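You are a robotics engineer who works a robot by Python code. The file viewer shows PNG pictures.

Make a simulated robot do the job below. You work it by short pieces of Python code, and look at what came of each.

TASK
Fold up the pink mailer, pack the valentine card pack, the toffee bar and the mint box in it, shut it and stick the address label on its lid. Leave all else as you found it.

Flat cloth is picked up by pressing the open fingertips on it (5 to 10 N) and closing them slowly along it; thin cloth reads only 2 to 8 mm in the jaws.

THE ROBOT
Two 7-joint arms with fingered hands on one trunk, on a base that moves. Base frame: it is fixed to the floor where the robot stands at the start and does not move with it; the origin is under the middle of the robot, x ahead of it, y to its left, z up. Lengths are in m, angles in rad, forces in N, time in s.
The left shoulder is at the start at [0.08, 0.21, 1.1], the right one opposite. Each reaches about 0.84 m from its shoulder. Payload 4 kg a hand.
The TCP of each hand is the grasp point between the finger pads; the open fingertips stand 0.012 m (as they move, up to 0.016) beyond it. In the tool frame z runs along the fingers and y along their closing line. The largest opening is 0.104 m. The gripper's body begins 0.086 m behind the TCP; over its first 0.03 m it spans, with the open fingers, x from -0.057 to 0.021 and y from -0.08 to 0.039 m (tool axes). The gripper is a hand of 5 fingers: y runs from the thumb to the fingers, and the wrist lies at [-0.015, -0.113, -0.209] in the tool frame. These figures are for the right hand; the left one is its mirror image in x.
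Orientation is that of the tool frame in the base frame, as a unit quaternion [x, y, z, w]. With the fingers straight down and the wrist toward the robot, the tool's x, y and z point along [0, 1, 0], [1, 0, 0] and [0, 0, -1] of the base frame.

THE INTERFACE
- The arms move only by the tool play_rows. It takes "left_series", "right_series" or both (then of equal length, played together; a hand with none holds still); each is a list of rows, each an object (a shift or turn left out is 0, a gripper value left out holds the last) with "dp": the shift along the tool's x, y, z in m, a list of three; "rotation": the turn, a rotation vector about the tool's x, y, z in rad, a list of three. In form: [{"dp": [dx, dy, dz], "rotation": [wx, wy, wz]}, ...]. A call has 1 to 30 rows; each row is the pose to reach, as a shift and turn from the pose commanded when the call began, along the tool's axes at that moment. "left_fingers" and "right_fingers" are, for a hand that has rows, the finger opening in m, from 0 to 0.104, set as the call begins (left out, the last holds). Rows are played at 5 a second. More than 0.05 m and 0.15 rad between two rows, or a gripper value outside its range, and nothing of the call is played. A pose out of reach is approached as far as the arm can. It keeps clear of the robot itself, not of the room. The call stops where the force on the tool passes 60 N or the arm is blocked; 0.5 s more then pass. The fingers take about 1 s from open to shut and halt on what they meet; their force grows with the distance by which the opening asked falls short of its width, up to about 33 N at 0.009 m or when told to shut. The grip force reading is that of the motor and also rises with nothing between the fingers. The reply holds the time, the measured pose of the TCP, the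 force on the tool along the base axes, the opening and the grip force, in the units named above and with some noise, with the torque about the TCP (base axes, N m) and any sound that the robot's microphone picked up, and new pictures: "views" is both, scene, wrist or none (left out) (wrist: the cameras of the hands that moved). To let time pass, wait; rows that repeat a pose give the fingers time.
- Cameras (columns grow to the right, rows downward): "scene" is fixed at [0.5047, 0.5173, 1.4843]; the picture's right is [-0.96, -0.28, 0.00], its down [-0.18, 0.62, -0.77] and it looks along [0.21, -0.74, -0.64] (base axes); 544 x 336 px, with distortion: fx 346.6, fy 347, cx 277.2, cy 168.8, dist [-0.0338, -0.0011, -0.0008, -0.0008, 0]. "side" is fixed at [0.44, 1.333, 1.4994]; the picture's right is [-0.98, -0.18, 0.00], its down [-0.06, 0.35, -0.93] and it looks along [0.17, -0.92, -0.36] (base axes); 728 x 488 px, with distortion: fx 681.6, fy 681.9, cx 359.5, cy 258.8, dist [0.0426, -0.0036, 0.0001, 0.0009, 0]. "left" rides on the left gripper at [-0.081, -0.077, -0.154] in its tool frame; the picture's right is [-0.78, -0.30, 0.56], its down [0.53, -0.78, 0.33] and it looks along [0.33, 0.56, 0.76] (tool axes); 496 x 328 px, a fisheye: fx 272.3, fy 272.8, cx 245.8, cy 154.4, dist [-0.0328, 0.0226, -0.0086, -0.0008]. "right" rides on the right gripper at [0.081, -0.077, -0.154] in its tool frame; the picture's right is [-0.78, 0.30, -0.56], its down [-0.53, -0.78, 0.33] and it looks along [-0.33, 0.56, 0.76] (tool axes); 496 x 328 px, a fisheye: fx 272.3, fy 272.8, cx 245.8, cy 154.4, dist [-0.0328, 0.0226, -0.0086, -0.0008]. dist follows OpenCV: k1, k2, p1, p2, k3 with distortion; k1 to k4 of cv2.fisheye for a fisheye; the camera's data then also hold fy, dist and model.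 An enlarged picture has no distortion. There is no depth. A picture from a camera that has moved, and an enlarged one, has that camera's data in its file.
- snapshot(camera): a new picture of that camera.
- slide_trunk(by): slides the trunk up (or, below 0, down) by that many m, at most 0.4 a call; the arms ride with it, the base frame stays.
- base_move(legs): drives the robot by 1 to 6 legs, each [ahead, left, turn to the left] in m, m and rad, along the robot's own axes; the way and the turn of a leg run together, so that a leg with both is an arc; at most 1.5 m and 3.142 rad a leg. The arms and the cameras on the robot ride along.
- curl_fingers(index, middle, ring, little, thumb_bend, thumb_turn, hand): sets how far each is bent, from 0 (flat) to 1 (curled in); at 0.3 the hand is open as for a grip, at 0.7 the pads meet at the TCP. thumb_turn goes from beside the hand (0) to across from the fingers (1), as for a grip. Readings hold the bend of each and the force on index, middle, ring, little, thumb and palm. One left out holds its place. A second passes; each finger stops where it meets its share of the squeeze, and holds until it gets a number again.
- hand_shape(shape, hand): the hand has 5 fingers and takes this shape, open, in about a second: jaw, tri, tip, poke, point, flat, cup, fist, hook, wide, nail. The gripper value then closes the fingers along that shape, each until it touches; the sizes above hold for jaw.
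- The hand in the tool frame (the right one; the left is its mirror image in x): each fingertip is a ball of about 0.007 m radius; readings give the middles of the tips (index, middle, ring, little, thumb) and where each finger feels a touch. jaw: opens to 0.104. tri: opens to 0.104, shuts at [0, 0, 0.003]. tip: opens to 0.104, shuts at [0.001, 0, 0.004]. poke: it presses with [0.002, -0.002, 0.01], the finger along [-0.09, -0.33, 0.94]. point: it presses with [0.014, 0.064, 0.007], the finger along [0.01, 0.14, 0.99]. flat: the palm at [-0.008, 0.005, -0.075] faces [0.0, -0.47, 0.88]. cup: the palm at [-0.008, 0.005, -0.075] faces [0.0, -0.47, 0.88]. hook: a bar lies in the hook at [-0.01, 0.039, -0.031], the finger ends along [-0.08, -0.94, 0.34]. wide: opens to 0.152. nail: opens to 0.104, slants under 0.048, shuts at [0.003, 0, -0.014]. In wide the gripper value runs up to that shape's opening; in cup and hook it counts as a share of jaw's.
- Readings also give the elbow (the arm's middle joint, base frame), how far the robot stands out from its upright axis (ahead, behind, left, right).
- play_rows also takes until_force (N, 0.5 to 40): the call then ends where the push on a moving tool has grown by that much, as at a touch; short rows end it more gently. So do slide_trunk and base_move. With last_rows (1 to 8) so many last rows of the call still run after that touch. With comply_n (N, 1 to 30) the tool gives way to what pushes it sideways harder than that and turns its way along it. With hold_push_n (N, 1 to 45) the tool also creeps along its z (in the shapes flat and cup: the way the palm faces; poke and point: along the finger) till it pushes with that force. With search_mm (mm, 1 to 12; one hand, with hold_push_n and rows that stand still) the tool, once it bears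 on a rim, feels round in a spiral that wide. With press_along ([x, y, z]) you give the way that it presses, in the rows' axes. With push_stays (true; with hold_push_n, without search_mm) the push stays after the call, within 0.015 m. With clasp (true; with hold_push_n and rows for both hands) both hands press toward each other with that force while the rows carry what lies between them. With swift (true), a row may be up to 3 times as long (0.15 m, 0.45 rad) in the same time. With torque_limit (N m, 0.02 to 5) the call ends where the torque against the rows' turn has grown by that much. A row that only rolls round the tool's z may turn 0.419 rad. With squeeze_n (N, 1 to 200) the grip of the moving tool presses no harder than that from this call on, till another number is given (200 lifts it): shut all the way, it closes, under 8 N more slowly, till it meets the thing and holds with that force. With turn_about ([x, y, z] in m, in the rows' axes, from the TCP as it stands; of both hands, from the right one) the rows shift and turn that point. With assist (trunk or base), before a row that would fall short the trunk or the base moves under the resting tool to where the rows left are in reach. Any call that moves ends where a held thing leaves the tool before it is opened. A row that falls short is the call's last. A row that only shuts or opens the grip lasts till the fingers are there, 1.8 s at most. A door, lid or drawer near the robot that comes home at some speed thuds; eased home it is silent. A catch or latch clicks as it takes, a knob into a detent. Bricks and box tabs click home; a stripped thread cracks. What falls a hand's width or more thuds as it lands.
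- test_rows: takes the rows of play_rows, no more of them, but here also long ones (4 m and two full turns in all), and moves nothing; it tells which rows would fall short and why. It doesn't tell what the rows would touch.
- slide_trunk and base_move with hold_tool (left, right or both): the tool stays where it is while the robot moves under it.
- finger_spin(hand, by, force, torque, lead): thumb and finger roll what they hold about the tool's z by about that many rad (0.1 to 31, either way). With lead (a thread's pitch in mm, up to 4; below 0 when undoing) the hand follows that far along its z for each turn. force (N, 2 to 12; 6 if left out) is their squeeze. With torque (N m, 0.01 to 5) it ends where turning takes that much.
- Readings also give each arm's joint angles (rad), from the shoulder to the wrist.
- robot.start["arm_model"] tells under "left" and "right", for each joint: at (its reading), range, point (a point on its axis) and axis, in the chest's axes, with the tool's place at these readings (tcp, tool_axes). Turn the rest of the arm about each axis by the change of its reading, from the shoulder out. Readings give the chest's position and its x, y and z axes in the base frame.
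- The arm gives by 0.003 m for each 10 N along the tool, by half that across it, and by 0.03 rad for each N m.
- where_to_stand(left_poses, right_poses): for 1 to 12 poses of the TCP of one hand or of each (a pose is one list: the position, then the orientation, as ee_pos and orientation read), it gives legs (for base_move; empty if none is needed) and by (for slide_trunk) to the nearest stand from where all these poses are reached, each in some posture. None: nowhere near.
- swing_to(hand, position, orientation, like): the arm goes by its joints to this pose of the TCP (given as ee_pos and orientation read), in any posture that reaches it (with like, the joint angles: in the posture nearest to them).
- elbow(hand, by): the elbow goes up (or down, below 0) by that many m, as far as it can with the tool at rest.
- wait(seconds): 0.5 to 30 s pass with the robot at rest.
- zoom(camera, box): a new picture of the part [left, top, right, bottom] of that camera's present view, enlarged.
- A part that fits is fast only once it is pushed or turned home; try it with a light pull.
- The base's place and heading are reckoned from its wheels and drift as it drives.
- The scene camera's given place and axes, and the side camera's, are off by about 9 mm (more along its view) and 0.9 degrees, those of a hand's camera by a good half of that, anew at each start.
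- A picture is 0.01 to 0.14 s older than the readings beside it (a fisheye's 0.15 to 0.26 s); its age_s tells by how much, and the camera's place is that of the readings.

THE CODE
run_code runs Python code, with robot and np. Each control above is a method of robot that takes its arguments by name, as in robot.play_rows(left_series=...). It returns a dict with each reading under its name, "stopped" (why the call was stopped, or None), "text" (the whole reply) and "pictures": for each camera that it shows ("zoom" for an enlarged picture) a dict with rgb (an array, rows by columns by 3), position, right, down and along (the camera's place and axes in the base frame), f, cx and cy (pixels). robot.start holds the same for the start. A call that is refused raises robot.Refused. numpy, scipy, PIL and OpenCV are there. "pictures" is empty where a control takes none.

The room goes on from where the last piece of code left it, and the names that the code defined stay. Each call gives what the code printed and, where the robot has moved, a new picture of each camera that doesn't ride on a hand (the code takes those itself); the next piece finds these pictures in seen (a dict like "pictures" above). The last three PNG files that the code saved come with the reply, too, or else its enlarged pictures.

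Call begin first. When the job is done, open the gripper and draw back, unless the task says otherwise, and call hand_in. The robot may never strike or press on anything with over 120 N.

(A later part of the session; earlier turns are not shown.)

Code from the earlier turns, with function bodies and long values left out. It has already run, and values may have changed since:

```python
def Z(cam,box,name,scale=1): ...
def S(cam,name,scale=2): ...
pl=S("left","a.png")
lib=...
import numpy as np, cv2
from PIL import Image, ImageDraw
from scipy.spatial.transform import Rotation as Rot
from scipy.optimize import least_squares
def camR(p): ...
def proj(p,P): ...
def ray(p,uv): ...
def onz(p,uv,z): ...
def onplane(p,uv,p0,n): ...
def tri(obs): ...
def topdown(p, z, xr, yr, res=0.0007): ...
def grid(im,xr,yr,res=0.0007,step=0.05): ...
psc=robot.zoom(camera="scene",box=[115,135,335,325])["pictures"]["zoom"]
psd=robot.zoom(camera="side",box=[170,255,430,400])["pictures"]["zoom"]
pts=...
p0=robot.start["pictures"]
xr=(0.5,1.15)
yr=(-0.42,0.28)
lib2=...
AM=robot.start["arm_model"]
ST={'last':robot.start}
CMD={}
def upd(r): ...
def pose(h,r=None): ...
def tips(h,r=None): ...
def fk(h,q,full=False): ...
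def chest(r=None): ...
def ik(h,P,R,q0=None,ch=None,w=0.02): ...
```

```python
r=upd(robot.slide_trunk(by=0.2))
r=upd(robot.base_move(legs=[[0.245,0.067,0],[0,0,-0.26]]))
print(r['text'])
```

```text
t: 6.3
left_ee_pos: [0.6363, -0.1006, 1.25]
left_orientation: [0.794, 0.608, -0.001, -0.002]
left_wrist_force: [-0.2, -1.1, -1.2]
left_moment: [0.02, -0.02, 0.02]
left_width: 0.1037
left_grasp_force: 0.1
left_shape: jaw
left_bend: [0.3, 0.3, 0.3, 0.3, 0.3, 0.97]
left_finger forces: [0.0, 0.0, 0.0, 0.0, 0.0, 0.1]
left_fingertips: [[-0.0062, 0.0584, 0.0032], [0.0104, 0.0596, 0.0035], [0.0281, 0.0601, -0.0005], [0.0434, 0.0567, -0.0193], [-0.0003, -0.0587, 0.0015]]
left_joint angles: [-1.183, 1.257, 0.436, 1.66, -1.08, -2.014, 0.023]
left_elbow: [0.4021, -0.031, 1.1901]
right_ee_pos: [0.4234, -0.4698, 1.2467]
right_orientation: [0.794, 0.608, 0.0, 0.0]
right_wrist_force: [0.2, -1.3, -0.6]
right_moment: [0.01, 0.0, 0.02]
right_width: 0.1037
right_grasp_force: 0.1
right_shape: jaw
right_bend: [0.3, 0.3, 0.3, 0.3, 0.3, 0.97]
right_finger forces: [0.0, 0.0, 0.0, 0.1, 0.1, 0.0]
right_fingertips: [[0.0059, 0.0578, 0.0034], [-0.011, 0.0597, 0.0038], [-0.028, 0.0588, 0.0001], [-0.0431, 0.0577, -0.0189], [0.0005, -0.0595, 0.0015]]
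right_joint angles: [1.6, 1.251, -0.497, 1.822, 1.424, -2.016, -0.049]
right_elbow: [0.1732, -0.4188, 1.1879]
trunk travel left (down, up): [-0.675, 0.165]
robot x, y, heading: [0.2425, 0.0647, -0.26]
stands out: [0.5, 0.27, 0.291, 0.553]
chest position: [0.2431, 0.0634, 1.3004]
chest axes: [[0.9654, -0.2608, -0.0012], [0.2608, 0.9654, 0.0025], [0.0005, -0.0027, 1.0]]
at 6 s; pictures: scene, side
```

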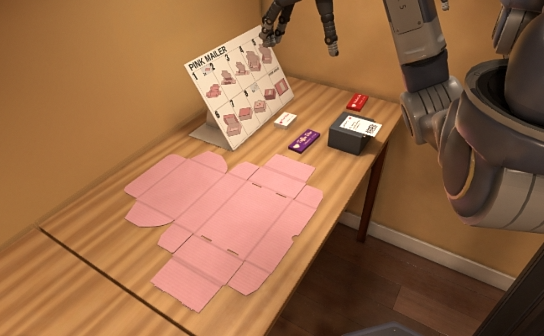

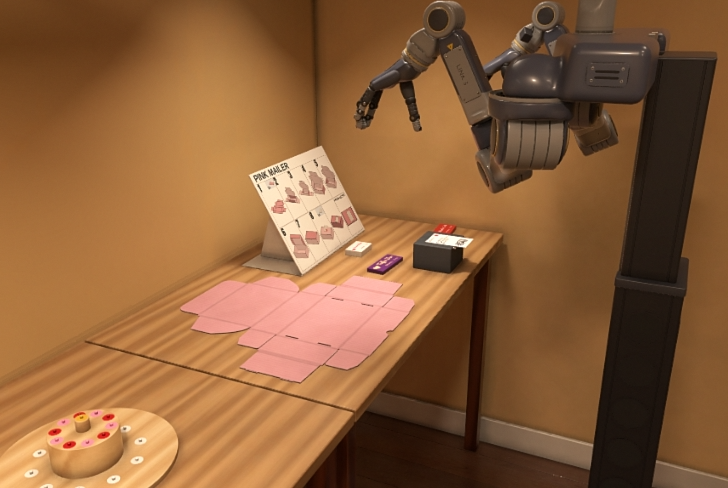

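```python
lib3 = r'''
WO=np.array([0.757,-0.068,0.80]); WR=Rot.from_euler('z',-0.261)
def w2b(p): return WO+WR.apply(np.array(p,float))
def b2w(p): return WR.inv().apply(np.array(p,float)-WO)
R0=Rot.from_matrix(np.array([[0,1,0],[1,0,0],[0,0,-1.]]).T)
def rz(d): return Rot.from_euler('z',d,degrees=True)
def ry(d): return Rot.from_euler('y',d,degrees=True)
def rx(d): return Rot.from_euler('x',d,degrees=True)
def ori(yaw=0,pitch=0,roll=0):
    # yaw about up; pitch>0: fingers swing forward (toward tool y); roll>0: fingers swing toward +v (left) at yaw 0
    return rz(yaw)*rx(roll)*ry(-pitch)*R0
def wpose(h,r=None):
    p,R=pose(h,r); return b2w(p), WR.inv()*R
def wtips(h,r=None): return b2w(tips(h,r))
def wforce(h,r=None):
    r=r or ST['last']; return WR.inv().apply(np.array(r[h+'_wrist_force'],float))
def sync(h=None):
    for k in ([h] if h else ['left','right']): CMD[k]=wpose(k)
def interp(start,wps,dp,dr):
    out=[]; p0,Ra=start
    for (p1,Rb) in wps:
        p1=np.array(p1,float); rv=(Rb*Ra.inv()).as_rotvec()
        n=max(1,int(np.ceil(max(np.linalg.norm(p1-p0)/dp,np.linalg.norm(rv)/dr)-1e-6)))
        for i in range(1,n+1): out.append((p0+(p1-p0)*i/n,Rot.from_rotvec(rv*i/n)*Ra))
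        p0,Ra=p1,Rb
    return out
def mkrows(start,poses):
    p0,Ra=start
    return [{'dp':[float(x) for x in Ra.inv().apply(p-p0)],'rotation':[float(x) for x in (Ra.inv()*R).as_rotvec()]} for p,R in poses]
def extra(r):
    keys=['t:','left_','right_','trunk travel','robot x','stands out','chest ']
    return [l for l in r['text'].split('\n') if not any(l.startswith(k) for k in keys)]
def go(left=None,right=None,dp=0.03,dr=0.1,lf=None,rf=None,hold=0,quiet=False,**kw):
    W={'left':left,'right':right}; P={}
    for h in W:
        if W[h] is not None:
            w=W[h]
            if isinstance(w,tuple): w=[w]
            P[h]=interp(CMD[h],w,dp,dr)
    n=max(len(v) for v in P.values())
    for h in P:
        m=len(P[h])
        if m<n: P[h]=P[h]+[P[h][-1]]*(n-m)
        P[h]=P[h]+[P[h][-1]]*hold
    n+=hold; i=0
    while i<n:
        k=min(30,n-i); a=dict(kw)
        for h in P: a[h+'_series']=mkrows(CMD[h],P[h][i:i+k])
        if i==0:
            if lf is not None: a['left_fingers']=float(lf)
            if rf is not None: a['right_fingers']=float(rf)
        r=upd(robot.play_rows(**a)); ex=extra(r)
        if ex and not quiet: print('  >',' | '.join(ex))
        bad=r['stopped'] is not None
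        for h in P:
            tgt=P[h][i+k-1]; m=wpose(h)
            if bad or 'hold_push_n' in kw or 'comply_n' in kw or np.linalg.norm(m[0]-tgt[0])>0.012 or (m[1]*tgt[1].inv()).magnitude()>0.08:
                CMD[h]=m
                if not bad and 'hold_push_n' not in kw and 'comply_n' not in kw: print('  ! off target',h,m[0]-tgt[0],(m[1]*tgt[1].inv()).magnitude()); bad=True
            else: CMD[h]=tgt
        if bad: break
        i+=k
    return r
def st(hs=('left','right'),r=None):
    r=r or ST['last']
    if isinstance(hs,str): hs=[hs]
    for h in hs:
        p,R=wpose(h,r); e=R*CMD[h][1].inv()
        print(h,'t',r['t'],'p',p,'err',np.round((p-CMD[h][0])*1000,1),'rerr',np.round(e.as_rotvec(),3),'F',np.round(wforce(h,r),1),'w',r[h+'_width'],'ff',r[h+'_finger forces'],'q',r[h+'_joint angles'])
        for k in r:
            if k.startswith(h) and 'touch' in k: print('   ',k,r[k])
def test(h,wps):
    if isinstance(wps,tuple): wps=[wps]
    r=robot.test_rows(**{h+'_series':mkrows(CMD[h],[(np.array(p,float),R) for p,R in wps])})
    return r['text']
def wik(h,p,R,q0=None,dz=0):
    c,Rc=chest(); return ik(h,w2b(p),WR*R,q0,(c+np.array([0,0,dz]),Rc))
def swing(h,p,R,like=None):
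    a=dict(hand=h,position=[float(x) for x in w2b(p)],orientation=[float(x) for x in (WR*R).as_quat()])
    if like is not None: a['like']=[float(x) for x in like]
    r=upd(robot.swing_to(**a)); ex=extra(r)
    if ex: print('  >',' | '.join(ex))
    CMD[h]=(np.array(p,float),R)
    m=wpose(h)
    if np.linalg.norm(m[0]-CMD[h][0])>0.005: print('swing off',m[0]); CMD[h]=m
    return r
def shape(h,s):
    r=upd(robot.hand_shape(shape=s,hand=h)); ex=extra(r)
    if ex: print('  >',' | '.join(ex))
    return r
def curl(h,**k):
    r=upd(robot.curl_fingers(hand=h,**k)); ex=extra(r)
    if ex: print('  >',' | '.join(ex))
    return r
'''
open('lib3.py','w').write(lib3); exec(lib3)
sync(); st()
print(b2w(chest()[0]))
print(test('left',((0,0.2,0.2),ori())))
print(test('right',((0,-0.15,0.2),ori())))
for h,s in (('left',1),('right',-1)):
  for p,R in [((0,0.2*s,0.2),ori()),((0,0.0,0.01),ori()),((0.2,0.1*s,0.01),ori()),((0,0.28*s,0.01),ori(-90*s)),((0,0.28*s,0.01),ori(90*s)),((0.1,0.18*s,0.01),ori(-90*s)),((0.35,0.0,0.01),ori(0,20))]:
    print(h,p,wik(h,p,R))
```

```text
left t 6.3 p [-0.1082 -0.0626  0.45  ] err [0. 0. 0.] rerr [0. 0. 0.] F [ 0.1 -1.1 -1.2] w 0.1037 ff [0.0, 0.0, 0.0, 0.0, 0.0, 0.1] q [-1.183, 1.257, 0.436, 1.66, -1.08, -2.014, 0.023]
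right t 6.3 p [-0.2186 -0.4743  0.4467] err [0. 0. 0.] rerr [0. 0. 0.] F [ 0.5 -1.2 -0.6] w 0.1037 ff [0.0, 0.0, 0.0, 0.1, 0.1, 0.0] q [1.6, 1.251, -0.497, 1.822, 1.424, -2.016, -0.049]
[-0.5304 -0.0057  0.5004]
every row is in reach
left fingertips at the last pose, as now bent (base frame): [[0.864, 0.106, 0.999], [0.869, 0.122, 0.998], [0.875, 0.139, 1.002], [0.876, 0.154, 1.021], [0.752, 0.142, 0.999]]
every row is in reach
right fingertips at the last pose, as now bent (base frame): [[0.775, -0.22, 0.997], [0.772, -0.236, 0.996], [0.767, -0.253, 1.0], [0.761, -0.267, 1.019], [0.661, -0.195, 0.998]]
left (0, 0.2, 0.2) (array([-0.7175,  0.6454,  1.0116,  1.7646, -0.3183, -1.4783, -0.4432]), np.float64(2.1852749851919825e-05), np.float64(0.000210503247435335))
left (0, 0.0, 0.01) (array([-1.0221,  0.4511,  0.8033,  1.1609, -0.5535, -0.88  ,  0.3938]), np.float64(2.2162145492353515e-05), np.float64(0.00018283934480253309))
left (0.2, 0.1, 0.01) (array([-0.1774,  1.0698,  0.6518,  0.0349, -0.8615, -0.4346,  0.3264]), np.float64(0.010624277636988668), np.float64(0.03293198457024903))
left (0, 0.28, 0.01) (array([ 0.1701,  0.9227,  0.9773,  0.4503, -0.2488, -1.5926, -2.2259]), np.float64(7.714386327879435e-05), np.float64(0.00045893576098417384))
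left (0, 0.28, 0.01) (array([-0.4912,  0.646 ,  0.8445,  0.9131, -1.131 , -1.3433,  1.5556]), np.float64(4.5721937046137154e-05), np.float64(0.00023208136296613057))
left (0.1, 0.18, 0.01) (array([ 0.1315,  1.0956,  1.0855,  0.0349, -0.4   , -1.2067, -1.9961]), np.float64(0.017487890258965563), np.float64(0.09677020338109447))
left (0.35, 0.0, 0.01) (array([-0.2929,  1.0686,  1.6614,  0.0349, -0.1484,  0.151 , -1.3517]), np.float64(0.12662375294416736), np.float64(0.11660855972020547))
right (0, -0.2, 0.2) (array([ 0.8265,  0.7506, -1.1682,  1.7606,  0.418 , -1.4275,  0.5266]), np.float64(2.6141957385568378e-05), np.float64(0.00023771466260885101))
right (0, 0.0, 0.01) (array([ 0.1445,  0.6171, -1.2306,  1.1415,  0.0093, -1.0507,  1.1071]), np.float64(5.05544132683916e-05), np.float64(0.0003974724559606755))
right (0.2, -0.1, 0.01) (array([-0.1653,  1.0762, -1.0917,  0.0349,  0.7938, -0.4347,  0.4137]), np.float64(0.012021578358418671), np.float64(0.03707878729228511))
right (0, -0.28, 0.01) (array([ 0.5643,  0.8928, -0.841 ,  0.4679,  1.2984, -1.4251, -1.9304]), np.float64(0.00011798690699777417), np.float64(0.0006126044754756328))
right (0, -0.28, 0.01) (array([ 0.3896,  0.7589, -1.1797,  0.9028,  0.1425, -1.6322,  2.0785]), np.float64(4.529794659895898e-05), np.float64(0.0003686223830147654))
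right (0.1, -0.18, 0.01) (array([ 0.1427,  1.0898, -0.6369,  0.0349,  1.3021, -1.1885, -1.9616]), np.float64(0.017493703397206076), np.float64(0.09662643203448797))
right (0.35, 0.0, 0.01) (array([-0.2676,  1.0697, -1.5895,  0.0349, -0.019 , -0.1896,  1.7544]), np.float64(0.12904470936822396), np.float64(0.11854264340329342))
at 6 s; pictures: scene, side
```

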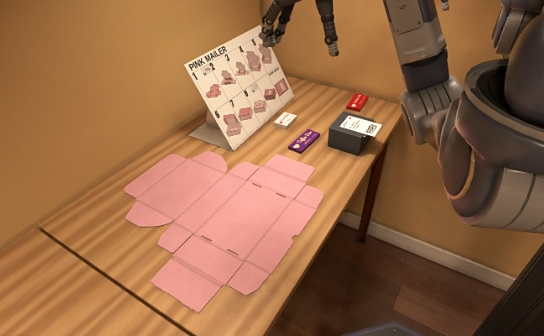

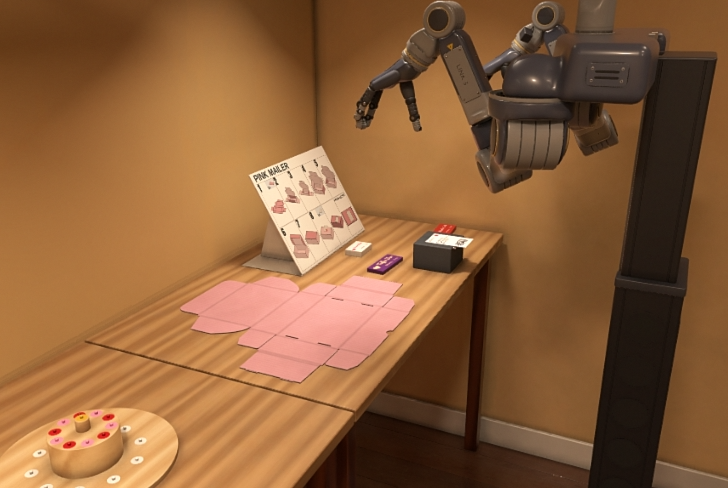

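```python
r=upd(robot.base_move(legs=[[0.09,0,0]])); sync(); print(extra(r), b2w(chest()[0]))
r=go(left=((0.0,0.10,0.2),ori()),right=((-0.05,-0.3,0.25),ori()),dp=0.04)
st()
```

```text
[] [-0.4375 -0.0052  0.5006]
  > left joints allow a turn about the tool's z of: [1.222, -3.316] | right joints allow a turn about the tool's z of: [0.698, -3.665]
left t 10.2 p [-0.0018  0.0988  0.1999] err [-1.8 -1.2 -0.1] rerr [-0.     0.003 -0.004] F [-0.9  0.1  0.1] w 0.1037 ff [0.0, 0.1, 0.1, 0.1, 0.0, 0.1] q [-1.415, 0.541, 1.3, 2.053, -0.501, -1.482, -0.169]
right t 10.2 p [-0.0511 -0.2983  0.2514] err [-1.1  1.7  1.4] rerr [-0.     0.    -0.003] F [ 0.8  1.4 -0.2] w 0.1037 ff [0.0, 0.0, 0.0, 0.0, 0.0, 0.1] q [1.52, 0.648, -1.25, 2.248, 0.677, -1.649, 0.222]
at 10 s; pictures: scene, side
```

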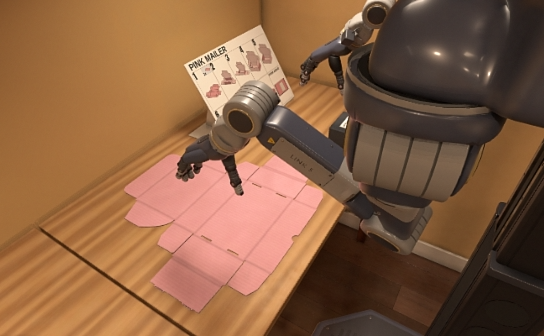

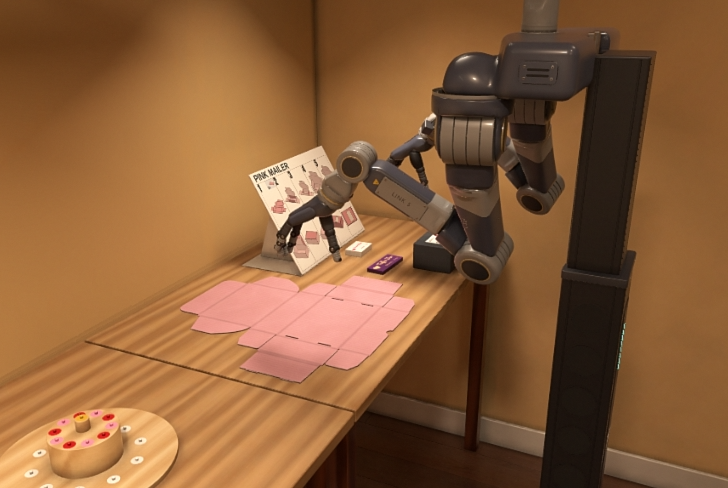

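```python
lib4=r'''
CAM0={c:robot.start['pictures'][c] for c in ('scene','side')}
SZ={'scene':(544,336),'side':(728,488),'left':(496,328),'right':(496,328)}
def zat(cam,pw,half,aspect=True):
    # enlarged picture round a work-frame point; half = half width in m
    p=CAM0[cam] if cam in CAM0 else robot.snapshot(camera=cam)['pictures'][cam]
    P=w2b(pw); uv=proj(p,P)[0]; d=np.linalg.norm(P-p['position']); hw=half/d*p['f']
    W,H=SZ[cam]; hh=hw*H/W
    b=[max(0,uv[0]-hw),max(0,uv[1]-hh),min(W,uv[0]+hw),min(H,uv[1]+hh)]
    z=robot.zoom(camera=cam,box=[int(round(x)) for x in b])['pictures']['zoom']; z['cam']=cam
    return z
def tile(ims,cols,name,labels=None,scale=1):
    ims=[Image.fromarray(i) if isinstance(i,np.ndarray) else i for i in ims]
    if scale!=1: ims=[i.resize((int(i.width*scale),int(i.height*scale)),Image.LANCZOS) for i in ims]
    w=max(i.width for i in ims); h=max(i.height for i in ims); rows=(len(ims)+cols-1)//cols
    o=Image.new('RGB',(w*cols,h*rows))
    for k,i in enumerate(ims):
        o.paste(i,((k%cols)*w,(k//cols)*h))
        if labels: ImageDraw.Draw(o).text(((k%cols)*w+4,(k//cols)*h+4),labels[k],fill=(255,255,255))
    o.save(name)
'''
open('lib4.py','w').write(lib4); exec(lib4)
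go(left=((0.0,0.12,0.10),ori()))
SH={}; ims=[]; labs=[]
def rec(name):
    r=ST['last']; z=zat('side',wpose('left')[0]+[0,0,0.06],0.15); z2=zat('scene',wpose('left')[0]+[0,0,0.06],0.15)
    SH[name]=(r,z,z2); ims.append(z['rgb']); labs.append(name)
    print(name,r['left_bend'],r['left_width'],r['left_fingertips'])
rec('jaw')
for s in ['nail','poke','point','flat','hook','fist','tip']:
    shape('left',s); rec(s)
    if s=='nail':
        go(left=CMD['left'],lf=0.045,hold=3,quiet=True); rec('nail45')
        go(left=CMD['left'],lf=0.02,hold=3,quiet=True); rec('nail20')
        go(left=CMD['left'],lf=0.0,hold=3,quiet=True); rec('nail0')
go(left=CMD['left'],lf=0.0,hold=3,quiet=True); rec('tip0')
tile(ims[:4],2,'a.png',labs[:4]);tile(ims[4:8],2,'b.png',labs[4:8]);tile(ims[8:],2,'c.png',labs[8:])
```

```text
> left joints allow a turn about the tool's z of: [1.745, -3.316]
jaw [0.3, 0.3, 0.3, 0.3, 0.3, 0.97] 0.1037 [[-0.0062, 0.0584, 0.0032], [0.0104, 0.0596, 0.0035], [0.0281, 0.0601, -0.0005], [0.0434, 0.0567, -0.0193], [-0.0003, -0.0587, 0.0015]]
nail [0.31, 0.9, 0.93, 0.93, 0.33, 0.97] 0.0975 [[0.0004, 0.0578, 0.0017], [0.009, -0.0037, -0.0426], [0.0243, -0.0068, -0.0525], [0.0367, -0.0095, -0.0571], [-0.0003, -0.0587, 0.0015]]
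nail45 [0.61, 0.93, 0.95, 0.96, 0.4, 1.0] 0.0439 [[-0.0009, 0.0293, -0.0141], [0.0091, -0.0046, -0.0461], [0.0256, -0.007, -0.0544], [0.036, -0.0079, -0.0618], [-0.0011, -0.03, -0.0152]]
nail20 [0.72, 0.93, 0.95, 0.96, 0.5, 1.0] 0.0197 [[-0.0028, 0.017, -0.0131], [0.0091, -0.0046, -0.0461], [0.0256, -0.007, -0.0544], [0.037, -0.008, -0.0624], [-0.0023, -0.0178, -0.0148]]
nail0 [0.77, 0.97, 0.99, 1.0, 0.51, 1.0] 0.0 [[-0.0037, 0.0031, -0.014], [0.0081, -0.0041, -0.0527], [0.0251, -0.0073, -0.0614], [0.0356, -0.0068, -0.0663], [-0.0026, -0.0065, -0.0146]]
poke [0.69, 0.92, 0.92, 0.93, 1.0, 0.96] 0.0 [[-0.0023, 0.0059, 0.0043], [0.009, -0.0025, -0.0459], [0.0247, -0.0067, -0.0512], [0.0379, -0.0085, -0.0567], [-0.0099, 0.0013, -0.0395]]
point [0.29, 0.96, 0.96, 0.96, 1.0, 0.57] 0.0961 [[-0.0144, 0.0634, -0.0004], [0.0102, -0.0077, -0.0524], [0.0247, -0.0096, -0.0561], [0.0373, -0.0119, -0.0614], [-0.0194, 0.0328, -0.0272]]
flat [0.02, 0.06, 0.08, 0.16, 0.34, 0.26] 0.0002 [[-0.0113, 0.0931, -0.0204], [0.0109, 0.0979, -0.0124], [0.0325, 0.0887, -0.0155], [0.0563, 0.0659, -0.0272], [-0.0424, 0.0549, -0.047]]
hook [0.58, 0.51, 0.54, 0.61, 0.78, 0.15] 0.0402 [[-0.0083, 0.0343, -0.0163], [0.0107, 0.038, -0.0095], [0.0286, 0.0349, -0.0139], [0.0483, 0.0256, -0.028], [-0.0484, 0.0494, -0.043]]
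fist [0.97, 0.98, 0.98, 0.96, 0.89, 0.63] 0.0002 [[-0.0065, -0.0064, -0.0543], [0.0098, -0.0083, -0.0548], [0.0248, -0.01, -0.0596], [0.0383, -0.0104, -0.0618], [-0.0207, 0.0209, -0.0198]]
tip [0.33, 0.93, 0.96, 0.97, 0.32, 0.96] 0.0961 [[-0.0012, 0.0552, 0.0039], [0.0092, -0.0041, -0.0472], [0.0241, -0.0075, -0.057], [0.0369, -0.0087, -0.0618], [-0.0034, -0.0536, 0.0044]]
tip0 [0.7, 0.97, 0.99, 1.0, 0.7, 1.0] 0.0 [[-0.0015, 0.0019, 0.0029], [0.0096, -0.0036, -0.0525], [0.025, -0.0072, -0.0612], [0.0362, -0.0082, -0.0657], [0.0028, -0.0052, 0.003]]
at 32 s; pictures: scene, side, a.png, b.png, c.png
```

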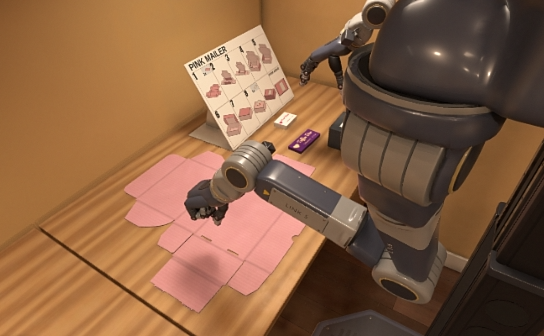

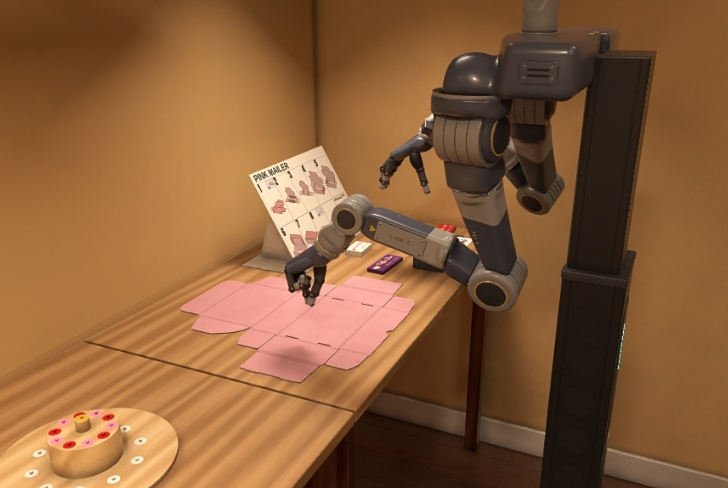

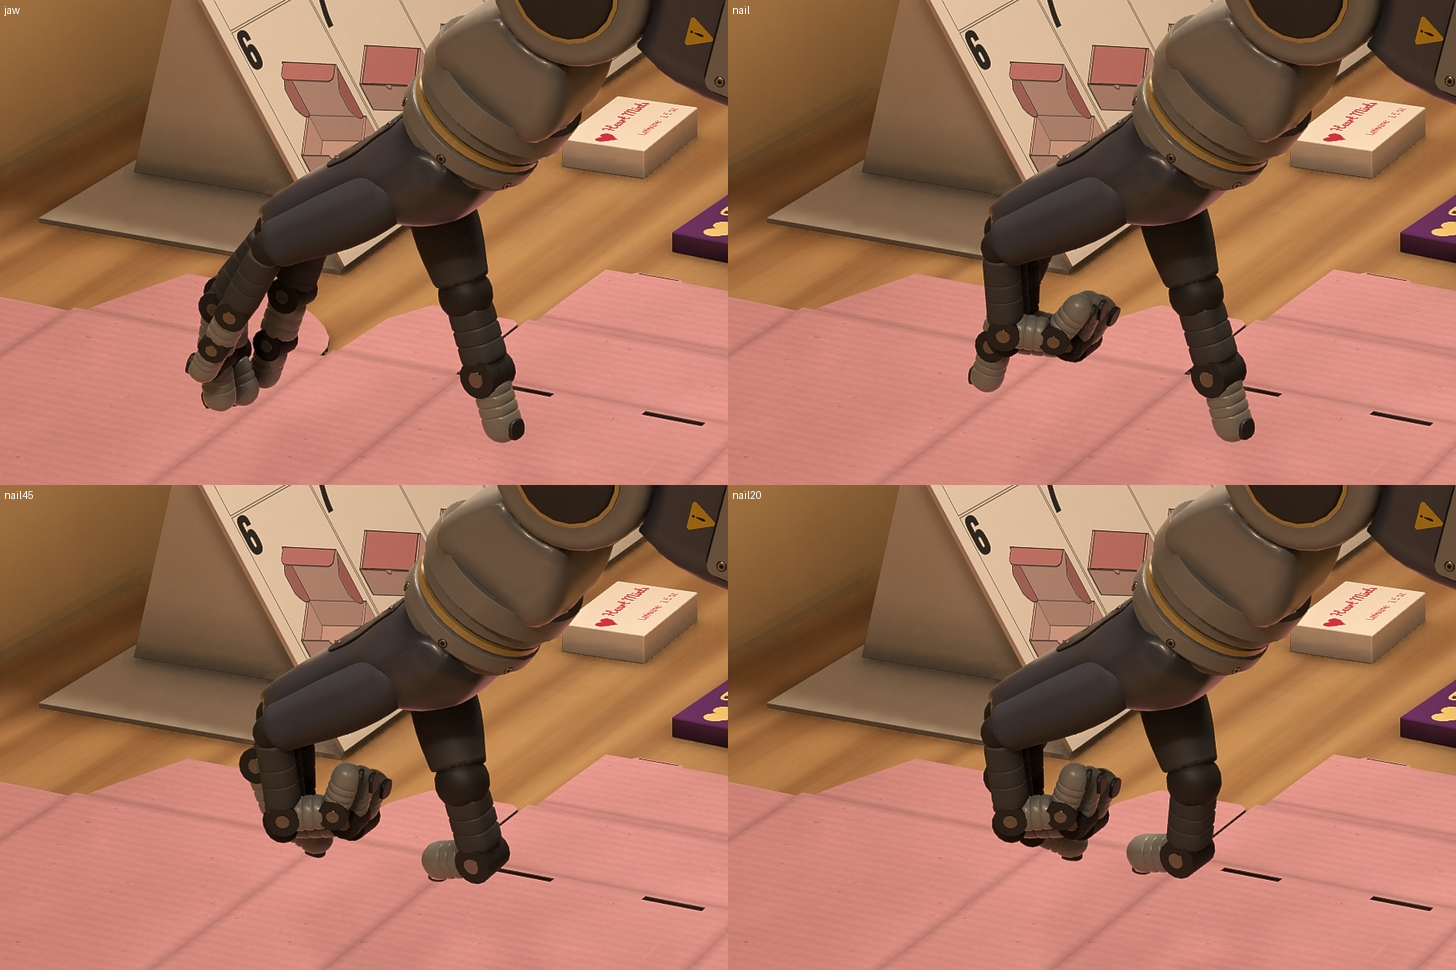

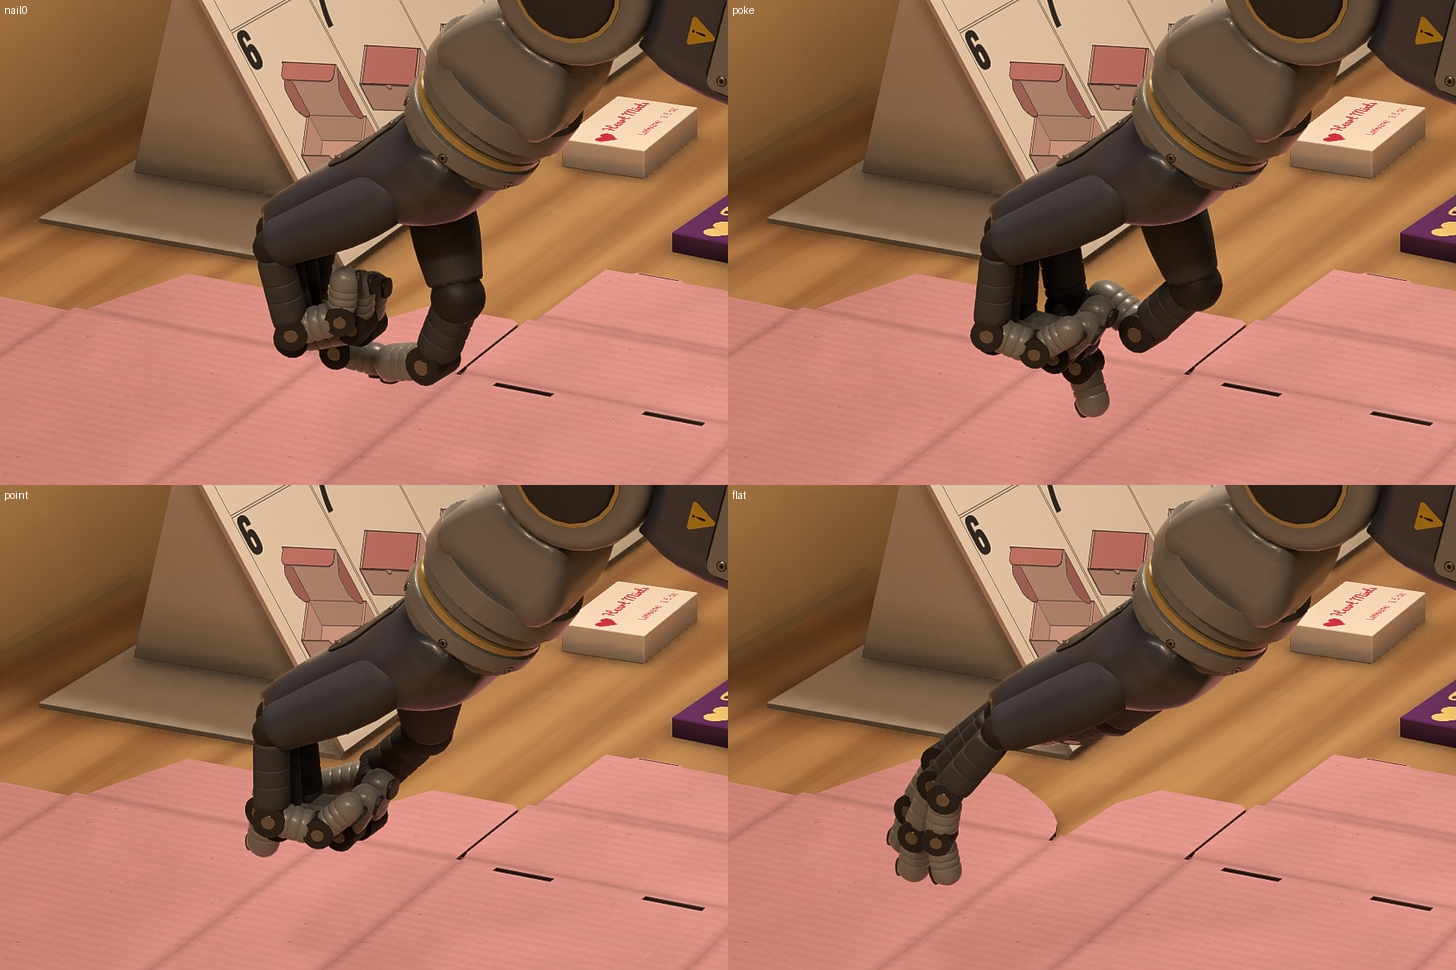

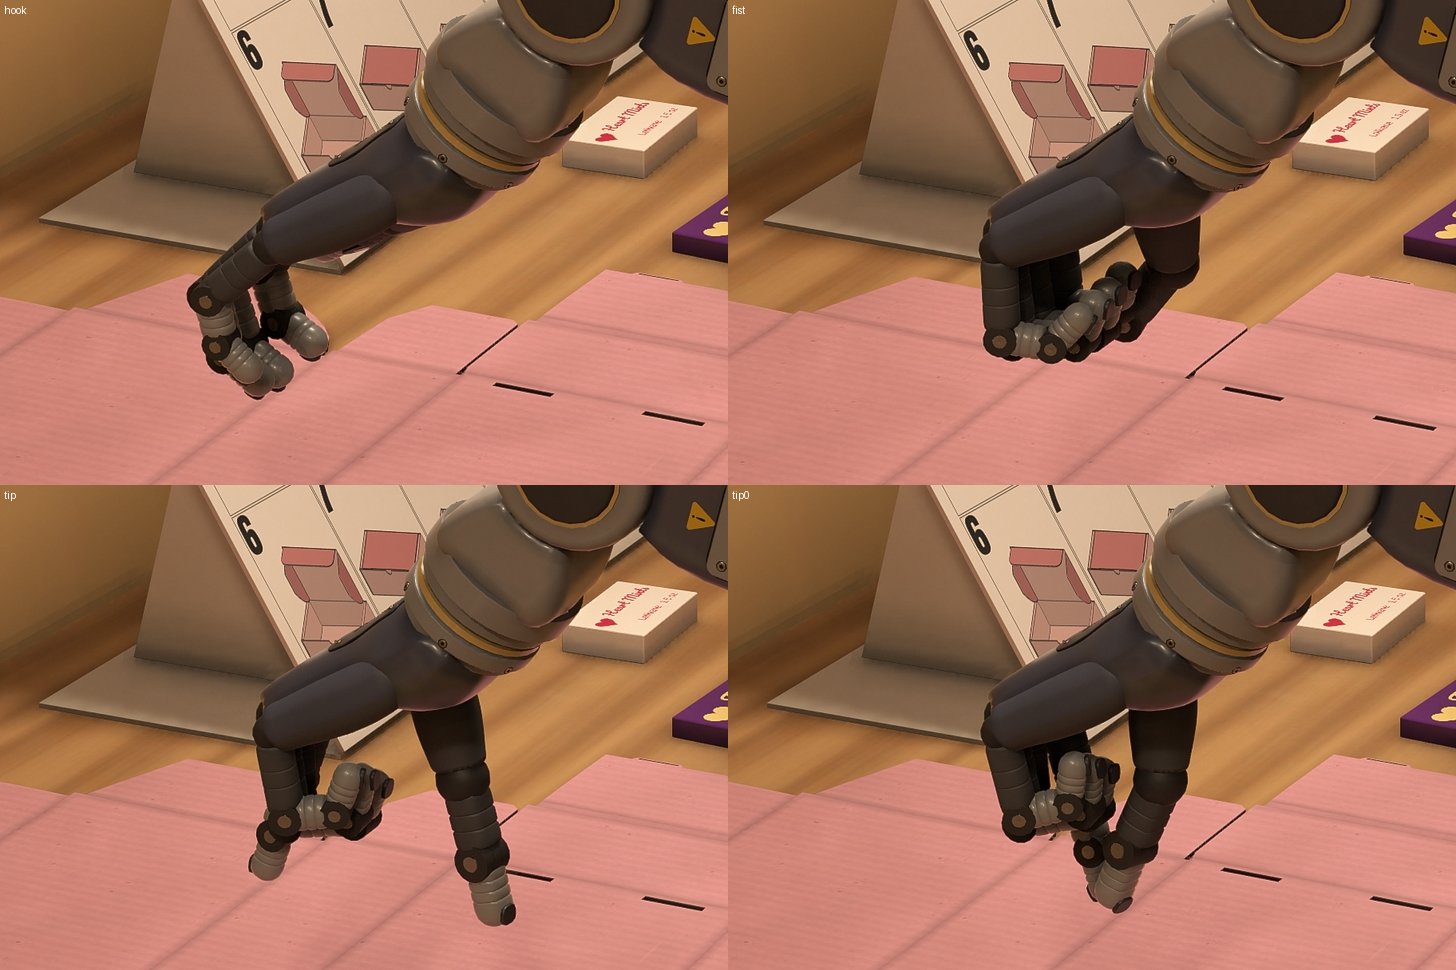

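```python
shape('right','tip')
go(left=((-0.12,0.42,0.12),ori(20)),right=((-0.05,-0.2,0.15),ori()),dp=0.045,quiet=True)
cal=[]
def calshot(h):
    upd(robot.wait(seconds=0.5)); T=wtips(h)
    for k in (0,4):
        for cam in ('scene','side'):
            cal.append(dict(h=h,k=k,cam=cam,P=T[k].copy(),z=zat(cam,T[k],0.13)))
for p in [(-0.08,-0.15,0.03),(0.15,-0.12,0.03),(0.12,0.08,0.03),(-0.06,0.1,0.03),(0.1,0.0,0.2),(-0.05,-0.1,0.2)]:
    go(right=(p,ori()),dp=0.04,quiet=True); st('right'); calshot('right')
def crop(c,rad=0.03,out=240):
    z=c['z']; P=w2b(c['P']); uv=proj(z,P)[0]; d=(P-z['position'])@z['along']; s=rad/d*z['f']/(out/2)
    M=np.array([[s,0,uv[0]-s*out/2],[0,s,uv[1]-s*out/2]]); c['M']=M
    im=cv2.warpAffine(z['rgb'],M,(out,out),flags=cv2.INTER_CUBIC|cv2.WARP_INVERSE_MAP)
    im=Image.fromarray(im); dd=ImageDraw.Draw(im); rr=0.007/rad*out/2
    dd.ellipse([out/2-rr,out/2-rr,out/2+rr,out/2+rr],outline=(0,255,0))
    return im
tile([crop(c) for c in cal if c['cam']=='scene'],4,'a.png',[str(i) for i,c in enumerate(cal) if c['cam']=='scene'])
tile([crop(c) for c in cal if c['cam']=='side'],4,'b.png',[str(i) for i,c in enumerate(cal) if c['cam']=='side'])
```

```text
right t 37.1 p [-0.0826 -0.1475  0.0328] err [-2.6  2.5  2.8] rerr [-0.002  0.001 -0.003] F [-0.2 -0.6  0.3] w 0.0975 ff [0.0, 0.1, 0.0, 0.0, 0.0, 0.0] q [1.525, 0.66, -2.428, 1.922, -0.169, -1.073, 1.145]
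right t 40.2 p [ 0.1491 -0.1179  0.0305] err [-0.9  2.1  0.5] rerr [-0.002  0.001 -0.003] F [-0.2 -0.8  0.6] w 0.0975 ff [0.1, 0.0, 0.1, 0.1, 0.0, 0.0] q [0.494, 0.742, -1.365, 1.166, 0.258, -0.925, 0.852]
right t 42.9 p [0.1189 0.0803 0.0313] err [-1.1  0.3  1.3] rerr [-0.002  0.001 -0.003] F [-0.3  0.  -0.1] w 0.0975 ff [0.0, 0.0, 0.1, 0.0, 0.0, 0.0] q [-0.182, 0.85, -1.222, 0.876, 0.183, -1.061, 1.251]
right t 45.3 p [-0.062   0.1014  0.0315] err [-2.   1.4  1.5] rerr [-0.001 -0.002 -0.003] F [ 0.3 -0.2 -0.1] w 0.0975 ff [0.1, 0.1, 0.0, 0.0, 0.0, 0.0] q [-0.12, 0.572, -1.414, 1.384, -0.082, -1.443, 1.527]
right t 48.2 p [0.0978 0.0019 0.202 ] err [-2.2  1.9  2. ] rerr [-0.002  0.001 -0.003] F [-0.7 -1.1 -0.4] w 0.0975 ff [0.1, 0.1, 0.1, 0.0, 0.0, 0.0] q [0.18, 0.937, -1.171, 1.518, 0.318, -1.536, 1.03]
right t 50.6 p [-0.0529 -0.1001  0.2025] err [-2.9 -0.1  2.5] rerr [ 0.002 -0.001 -0.003] F [-0.4  0.1 -1. ] w 0.0975 ff [0.0, 0.0, 0.1, 0.1, 0.1, 0.0] q [0.831, 0.616, -1.587, 2.208, 0.126, -1.737, 0.955]
at 51 s; pictures: scene, side, a.png, b.png
```

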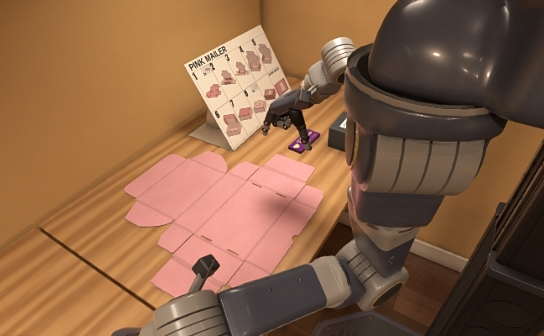

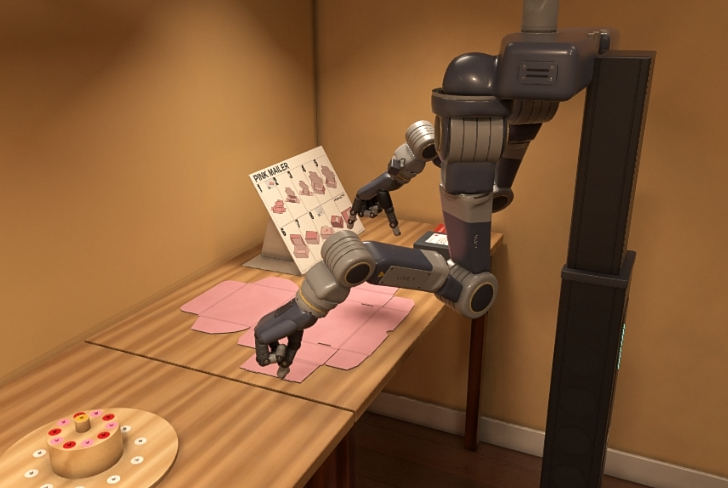

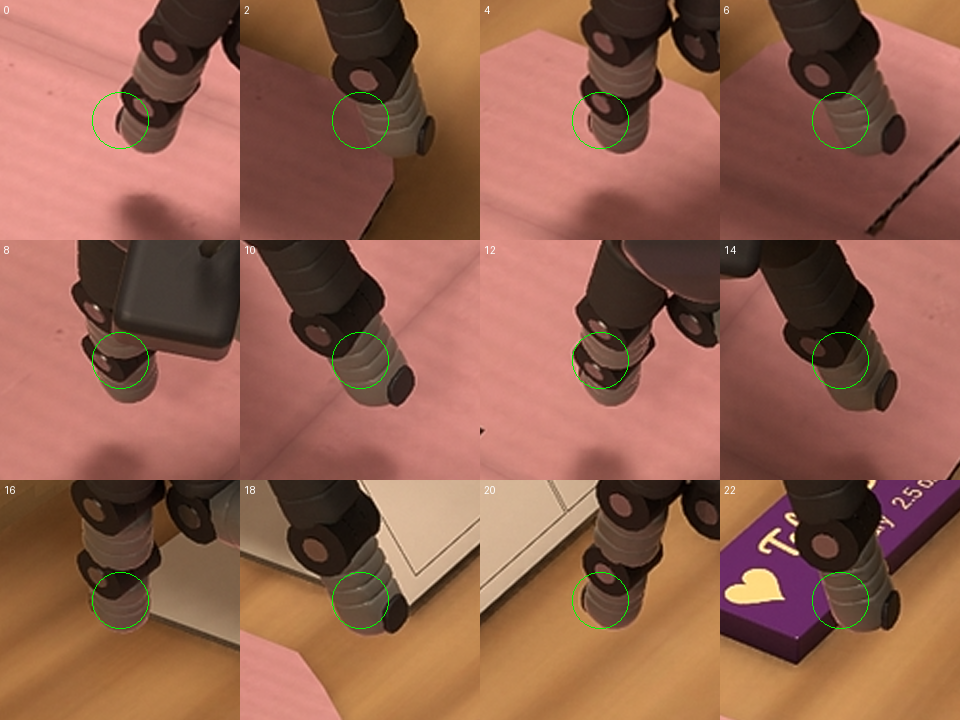

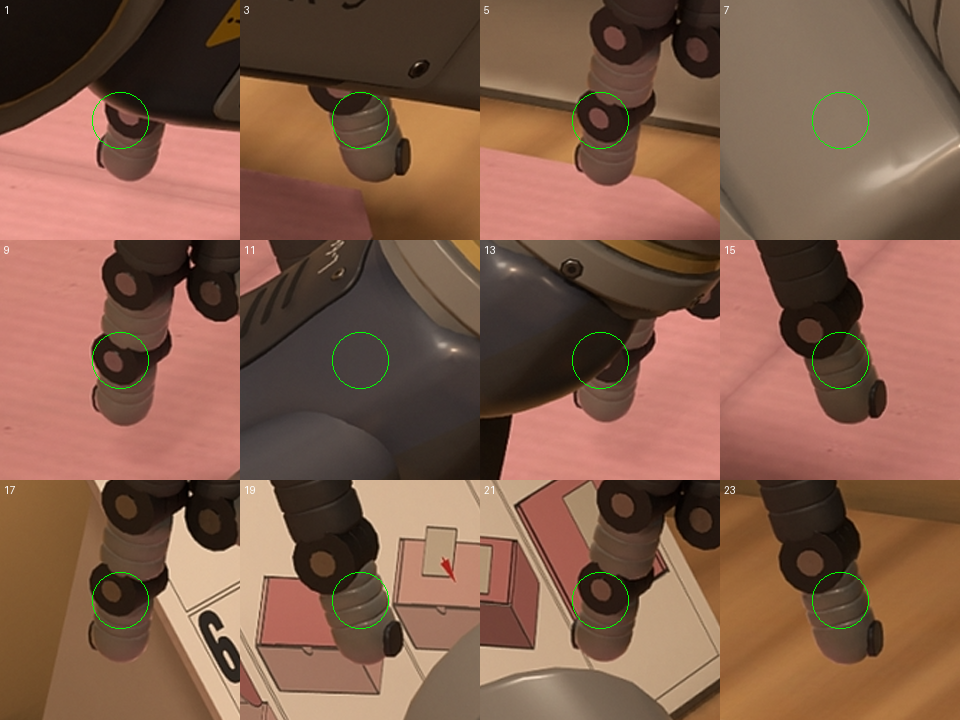

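```python
shape('right','poke')
def touchz(h,p,R,z0=0.03,z1=-0.002,f=2.0):
    go(**{h:((p[0],p[1],z0),R)},quiet=True,hold=1)
    r=go(**{h:((p[0],p[1],z1),R)},dp=0.002,until_force=f,quiet=True)
    r2=upd(robot.wait(seconds=0.5))
    T=wtips(h); print(r['stopped'],'tip',T[0],'F',wforce(h),r2[h+'_finger forces'],r2[h+'_fingertips'][0])
    print(extra(r))
    go(**{h:((p[0],p[1],z0),R)},quiet=True)
    return r2
r=touchz('right',(0,-0.05),ori())
print(r['text'])
r=touchz('right',(-0.13,-0.26),ori())
```

```text
stopped in row 11 (right hand): the force on the tool changed by as much as was asked; the commanded pose now lies on the row's line, as far along as the tool got tip [ 0.0001 -0.0453  0.0104] F [-0.7093  1.8807  0.7   ] [0.1, 0.0, 0.0, 0.0, 0.0, 0.0] [0.0029, 0.0009, 0.0036]
["right joints allow a turn about the tool's z of: [2.443, -1.047]", "stopped in row 11 (right hand): the force on the tool changed by as much as was asked; the commanded pose now lies on the row's line, as far along as the tool got"]
t: 60.5
left_ee_pos: [0.7505, 0.3692, 0.9209]
left_orientation: [0.676, 0.737, -0.001, 0.001]
left_wrist_force: [-0.6, 0.3, 0.2]
left_mean force: [0.01, -0.07, -0.14]
left_moment: [-0.03, -0.01, 0.01]
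left_width: 0.0
left_grasp_force: 33.1
left_shape: tip
left_bend: [0.72, 0.93, 0.95, 0.96, 0.7, 1.0]
left_finger forces: [0.1, 0.0, 0.0, 0.1, 0.0, 0.0]
left_fingertips: [[-0.0032, -0.0056, 0.0006], [0.0091, -0.0038, -0.0478], [0.0251, -0.0068, -0.056], [0.0367, -0.0082, -0.0616], [0.0062, -0.0001, 0.0005]]
left_joint angles: [-1.1, 0.154, 2.173, 2.021, 0.307, -1.45, -0.719]
left_elbow: [0.4577, 0.1666, 1.0054]
right_ee_pos: [0.7438, -0.1144, 0.814]
right_orientation: [0.795, 0.607, 0.0, -0.001]
right_wrist_force: [-0.2, 2.0, 0.7]
right_mean force: [0.2, -0.16, -0.16]
right_moment: [-0.02, 0.0, 0.01]
right_width: 0.0
right_grasp_force: 0.0
right_shape: poke
right_bend: [0.71, 0.93, 0.95, 0.96, 1.0, 1.0]
right_finger forces: [0.1, 0.0, 0.0, 0.0, 0.0, 0.0]
right_fingertips: [[0.0029, 0.0009, 0.0036], [-0.0089, -0.0036, -0.0469], [-0.0255, -0.0063, -0.0553], [-0.0359, -0.0088, -0.0624], [0.0056, -0.0033, -0.0412]]
right_joint angles: [0.735, 0.464, -1.751, 1.56, -0.122, -1.159, 1.143]
right_elbow: [0.4118, -0.3043, 1.031]
trunk travel left (down, up): [-0.675, 0.165]
robot x, y, heading: [0.3288, 0.0458, -0.267]
stands out: [0.483, 0.27, 0.491, 0.388]
chest position: [0.3315, 0.0433, 1.3001]
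chest axes: [[0.9653, -0.2613, -0.0017], [0.2613, 0.9653, -0.0003], [0.0017, -0.0002, 1.0]]
stopped in row 11 (right hand): the force on the tool changed by as much as was asked; the commanded pose now lies on the row's line, as far along as the tool got tip [-0.1293 -0.2579  0.0083] F [-0.4249 -0.7345  0.2   ] [0.8, 0.0, 0.1, 0.0, 0.0, 0.0] [0.0036, -0.0007, 0.0025]
["right joints allow a turn about the tool's z of: [0.0, -1.745]", "stopped in row 11 (right hand): the force on the tool changed by as much as was asked; the commanded pose now lies on the row's line, as far along as the tool got"]
at 69 s; pictures: scene, side
```

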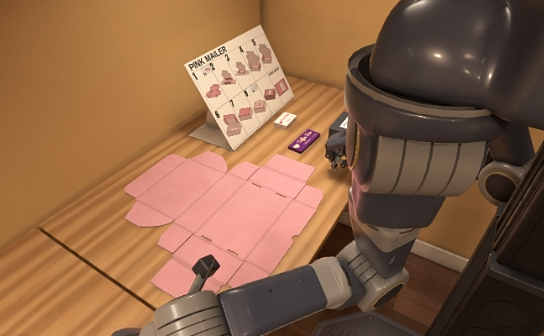

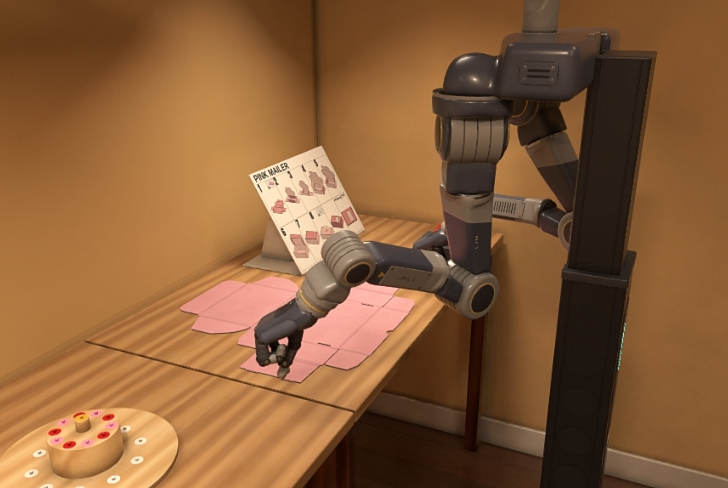

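```python
go(left=((-0.12,0.42,0.2),ori(20)),lf=0.05,quiet=True)
clk={0:(150,125),2:(162,128),4:(140,125),6:(152,127),8:(129,136),10:(138,136),12:(132,139),14:(140,141),16:(122,125),18:(134,124),20:(134,122),22:(143,122),
1:(130,153),3:(132,152),5:(127,157),9:(124,157),13:(126,154),15:(128,154),17:(120,154),19:(124,153),21:(123,152),23:(124,154)}
OBS=[(cal[i]['cam'],cal[i]['z'],cal[i]['M']@np.array([a,b,1.]),w2b(cal[i]['P'])) for i,(a,b) in clk.items()]
def td2b(px): return np.array([1.15-px[1]*0.0006,0.28-px[0]*0.0006,0.8])
pairs=[((413,514),(395,517)),((365,696),(349,696)),((780,611),(751,612)),((733,795),(705,791)),((1045,657),(1007,655)),((983,887),(948,881)),((966,290),(932,296)),((408,143),(386,151)),((161,423),(149,428)),((825,948),(796,943))]
pairs=[(proj(psc,td2b(a))[0],proj(psd,td2b(b))[0]) for a,b in pairs]
def corr(p,x):
    q=dict(p); R=Rot.from_rotvec(x[3:6]); q['position']=np.array(p['position'])+x[:3]
    for k in ('right','down','along'): q[k]=R.apply(np.array(p[k],float))
    return q
def res(x):
    X={'scene':x[:6],'side':x[6:]}; o=[]
    for cam,z,uv,P in OBS:
        q=corr(z,X[cam]); d=np.linalg.norm(P-q['position']); o+=list((proj(q,P)[0]-uv)/q['f']*d/0.0007)
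    for a,b in pairs:
        o+=list((onz(corr(psc,X['scene']),a,0.8032)-onz(corr(psd,X['side']),b,0.8032))[:2]/0.0015)
    o+=list(x/np.array([.012]*3+[.016]*3+[.012]*3+[.016]*3))
    return np.array(o)
s=least_squares(res,np.zeros(12)); print(s.x, np.round(res(s.x),1))
CC={'scene':s.x[:6],'side':s.x[6:]}
lib5=r'''
def fix(p,cam): 
    q=corr(p,CC[cam]) if cam in CC else dict(p)
    q['cam']=cam; return q
def zat(cam,pw,half):
    p=fix(CAM0[cam],cam) if cam in CAM0 else robot.snapshot(camera=cam)['pictures'][cam]
    P=w2b(pw); uv=proj(p,P)[0]; d=np.linalg.norm(P-p['position']); hw=half/d*p['f']
    W,H=SZ[cam]; hh=hw*H/W
    b=[max(0,uv[0]-hw),max(0,uv[1]-hh),min(W,uv[0]+hw),min(H,uv[1]+hh)]
    return fix(robot.zoom(camera=cam,box=[int(round(x)) for x in b])['pictures']['zoom'],cam)
def snap(cam): return fix(robot.snapshot(camera=cam)['pictures'][cam],cam)
def wtop(p,z,ur,vr,res=0.0005,step=0.05):
    us=np.arange(ur[1],ur[0],-res); vs=np.arange(vr[1],vr[0],-res)
    U,V=np.meshgrid(us,vs,indexing='ij')
    uv=proj(p,w2b(np.stack([U.ravel(),V.ravel(),np.full(U.size,z)],1))).astype(np.float32)
    im=cv2.remap(p['rgb'],uv[:,0].reshape(U.shape),uv[:,1].reshape(U.shape),cv2.INTER_CUBIC)
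    return grid(im,ur,vr,res,step)
def wproj(p,P): return proj(p,w2b(P))
def wonz(p,uv,z): return b2w(onz(p,uv,z+0.8))
def wtri(obs):
    X,e=tri(obs); return b2w(X),e
'''
open('lib5.py','w').write(lib5); exec(lib5)
wtop(fix(psc,'scene'),0.0032,(-0.22,0.40),(-0.32,0.32)).save('a.png')
wtop(fix(psd,'side'),0.0032,(-0.22,0.40),(-0.32,0.32)).save('b.png')
```

```text
[-0.0015 -0.0163 -0.0078  0.0063 -0.0112  0.0069 -0.0026 -0.0079  0.0015 -0.0018 -0.0054  0.0019] [ 0.2 -0.  -1.9 -0.5  0.5 -0.  -2.7 -0.5  0.9 -0.4 -1.5  0.3  1.   0.  -0.1  0.5  1.3 -0.3 -1.7  0.3  1.2 -1.1  0.4 -0.8 -0.1  0.7 -0.3  0.4  0.1
  0.6  0.3  0.6  0.   0.8 -0.2  0.2  1.   0.5 -0.1  0.1  0.8  0.2  0.9 -1.2  0.6  0.1  0.6 -0.1  0.7 -0.3  0.2 -0.8  0.1 -0.3  0.5 -0.4  0.3  0.8
  0.5 -0.5  0.8  0.3  1.3 -0.3 -0.1 -1.4 -0.6  0.4 -0.7  0.4 -0.2 -0.7  0.1 -0.1 -0.3  0.1]
at 72 s; pictures: scene, side, a.png, b.png
```

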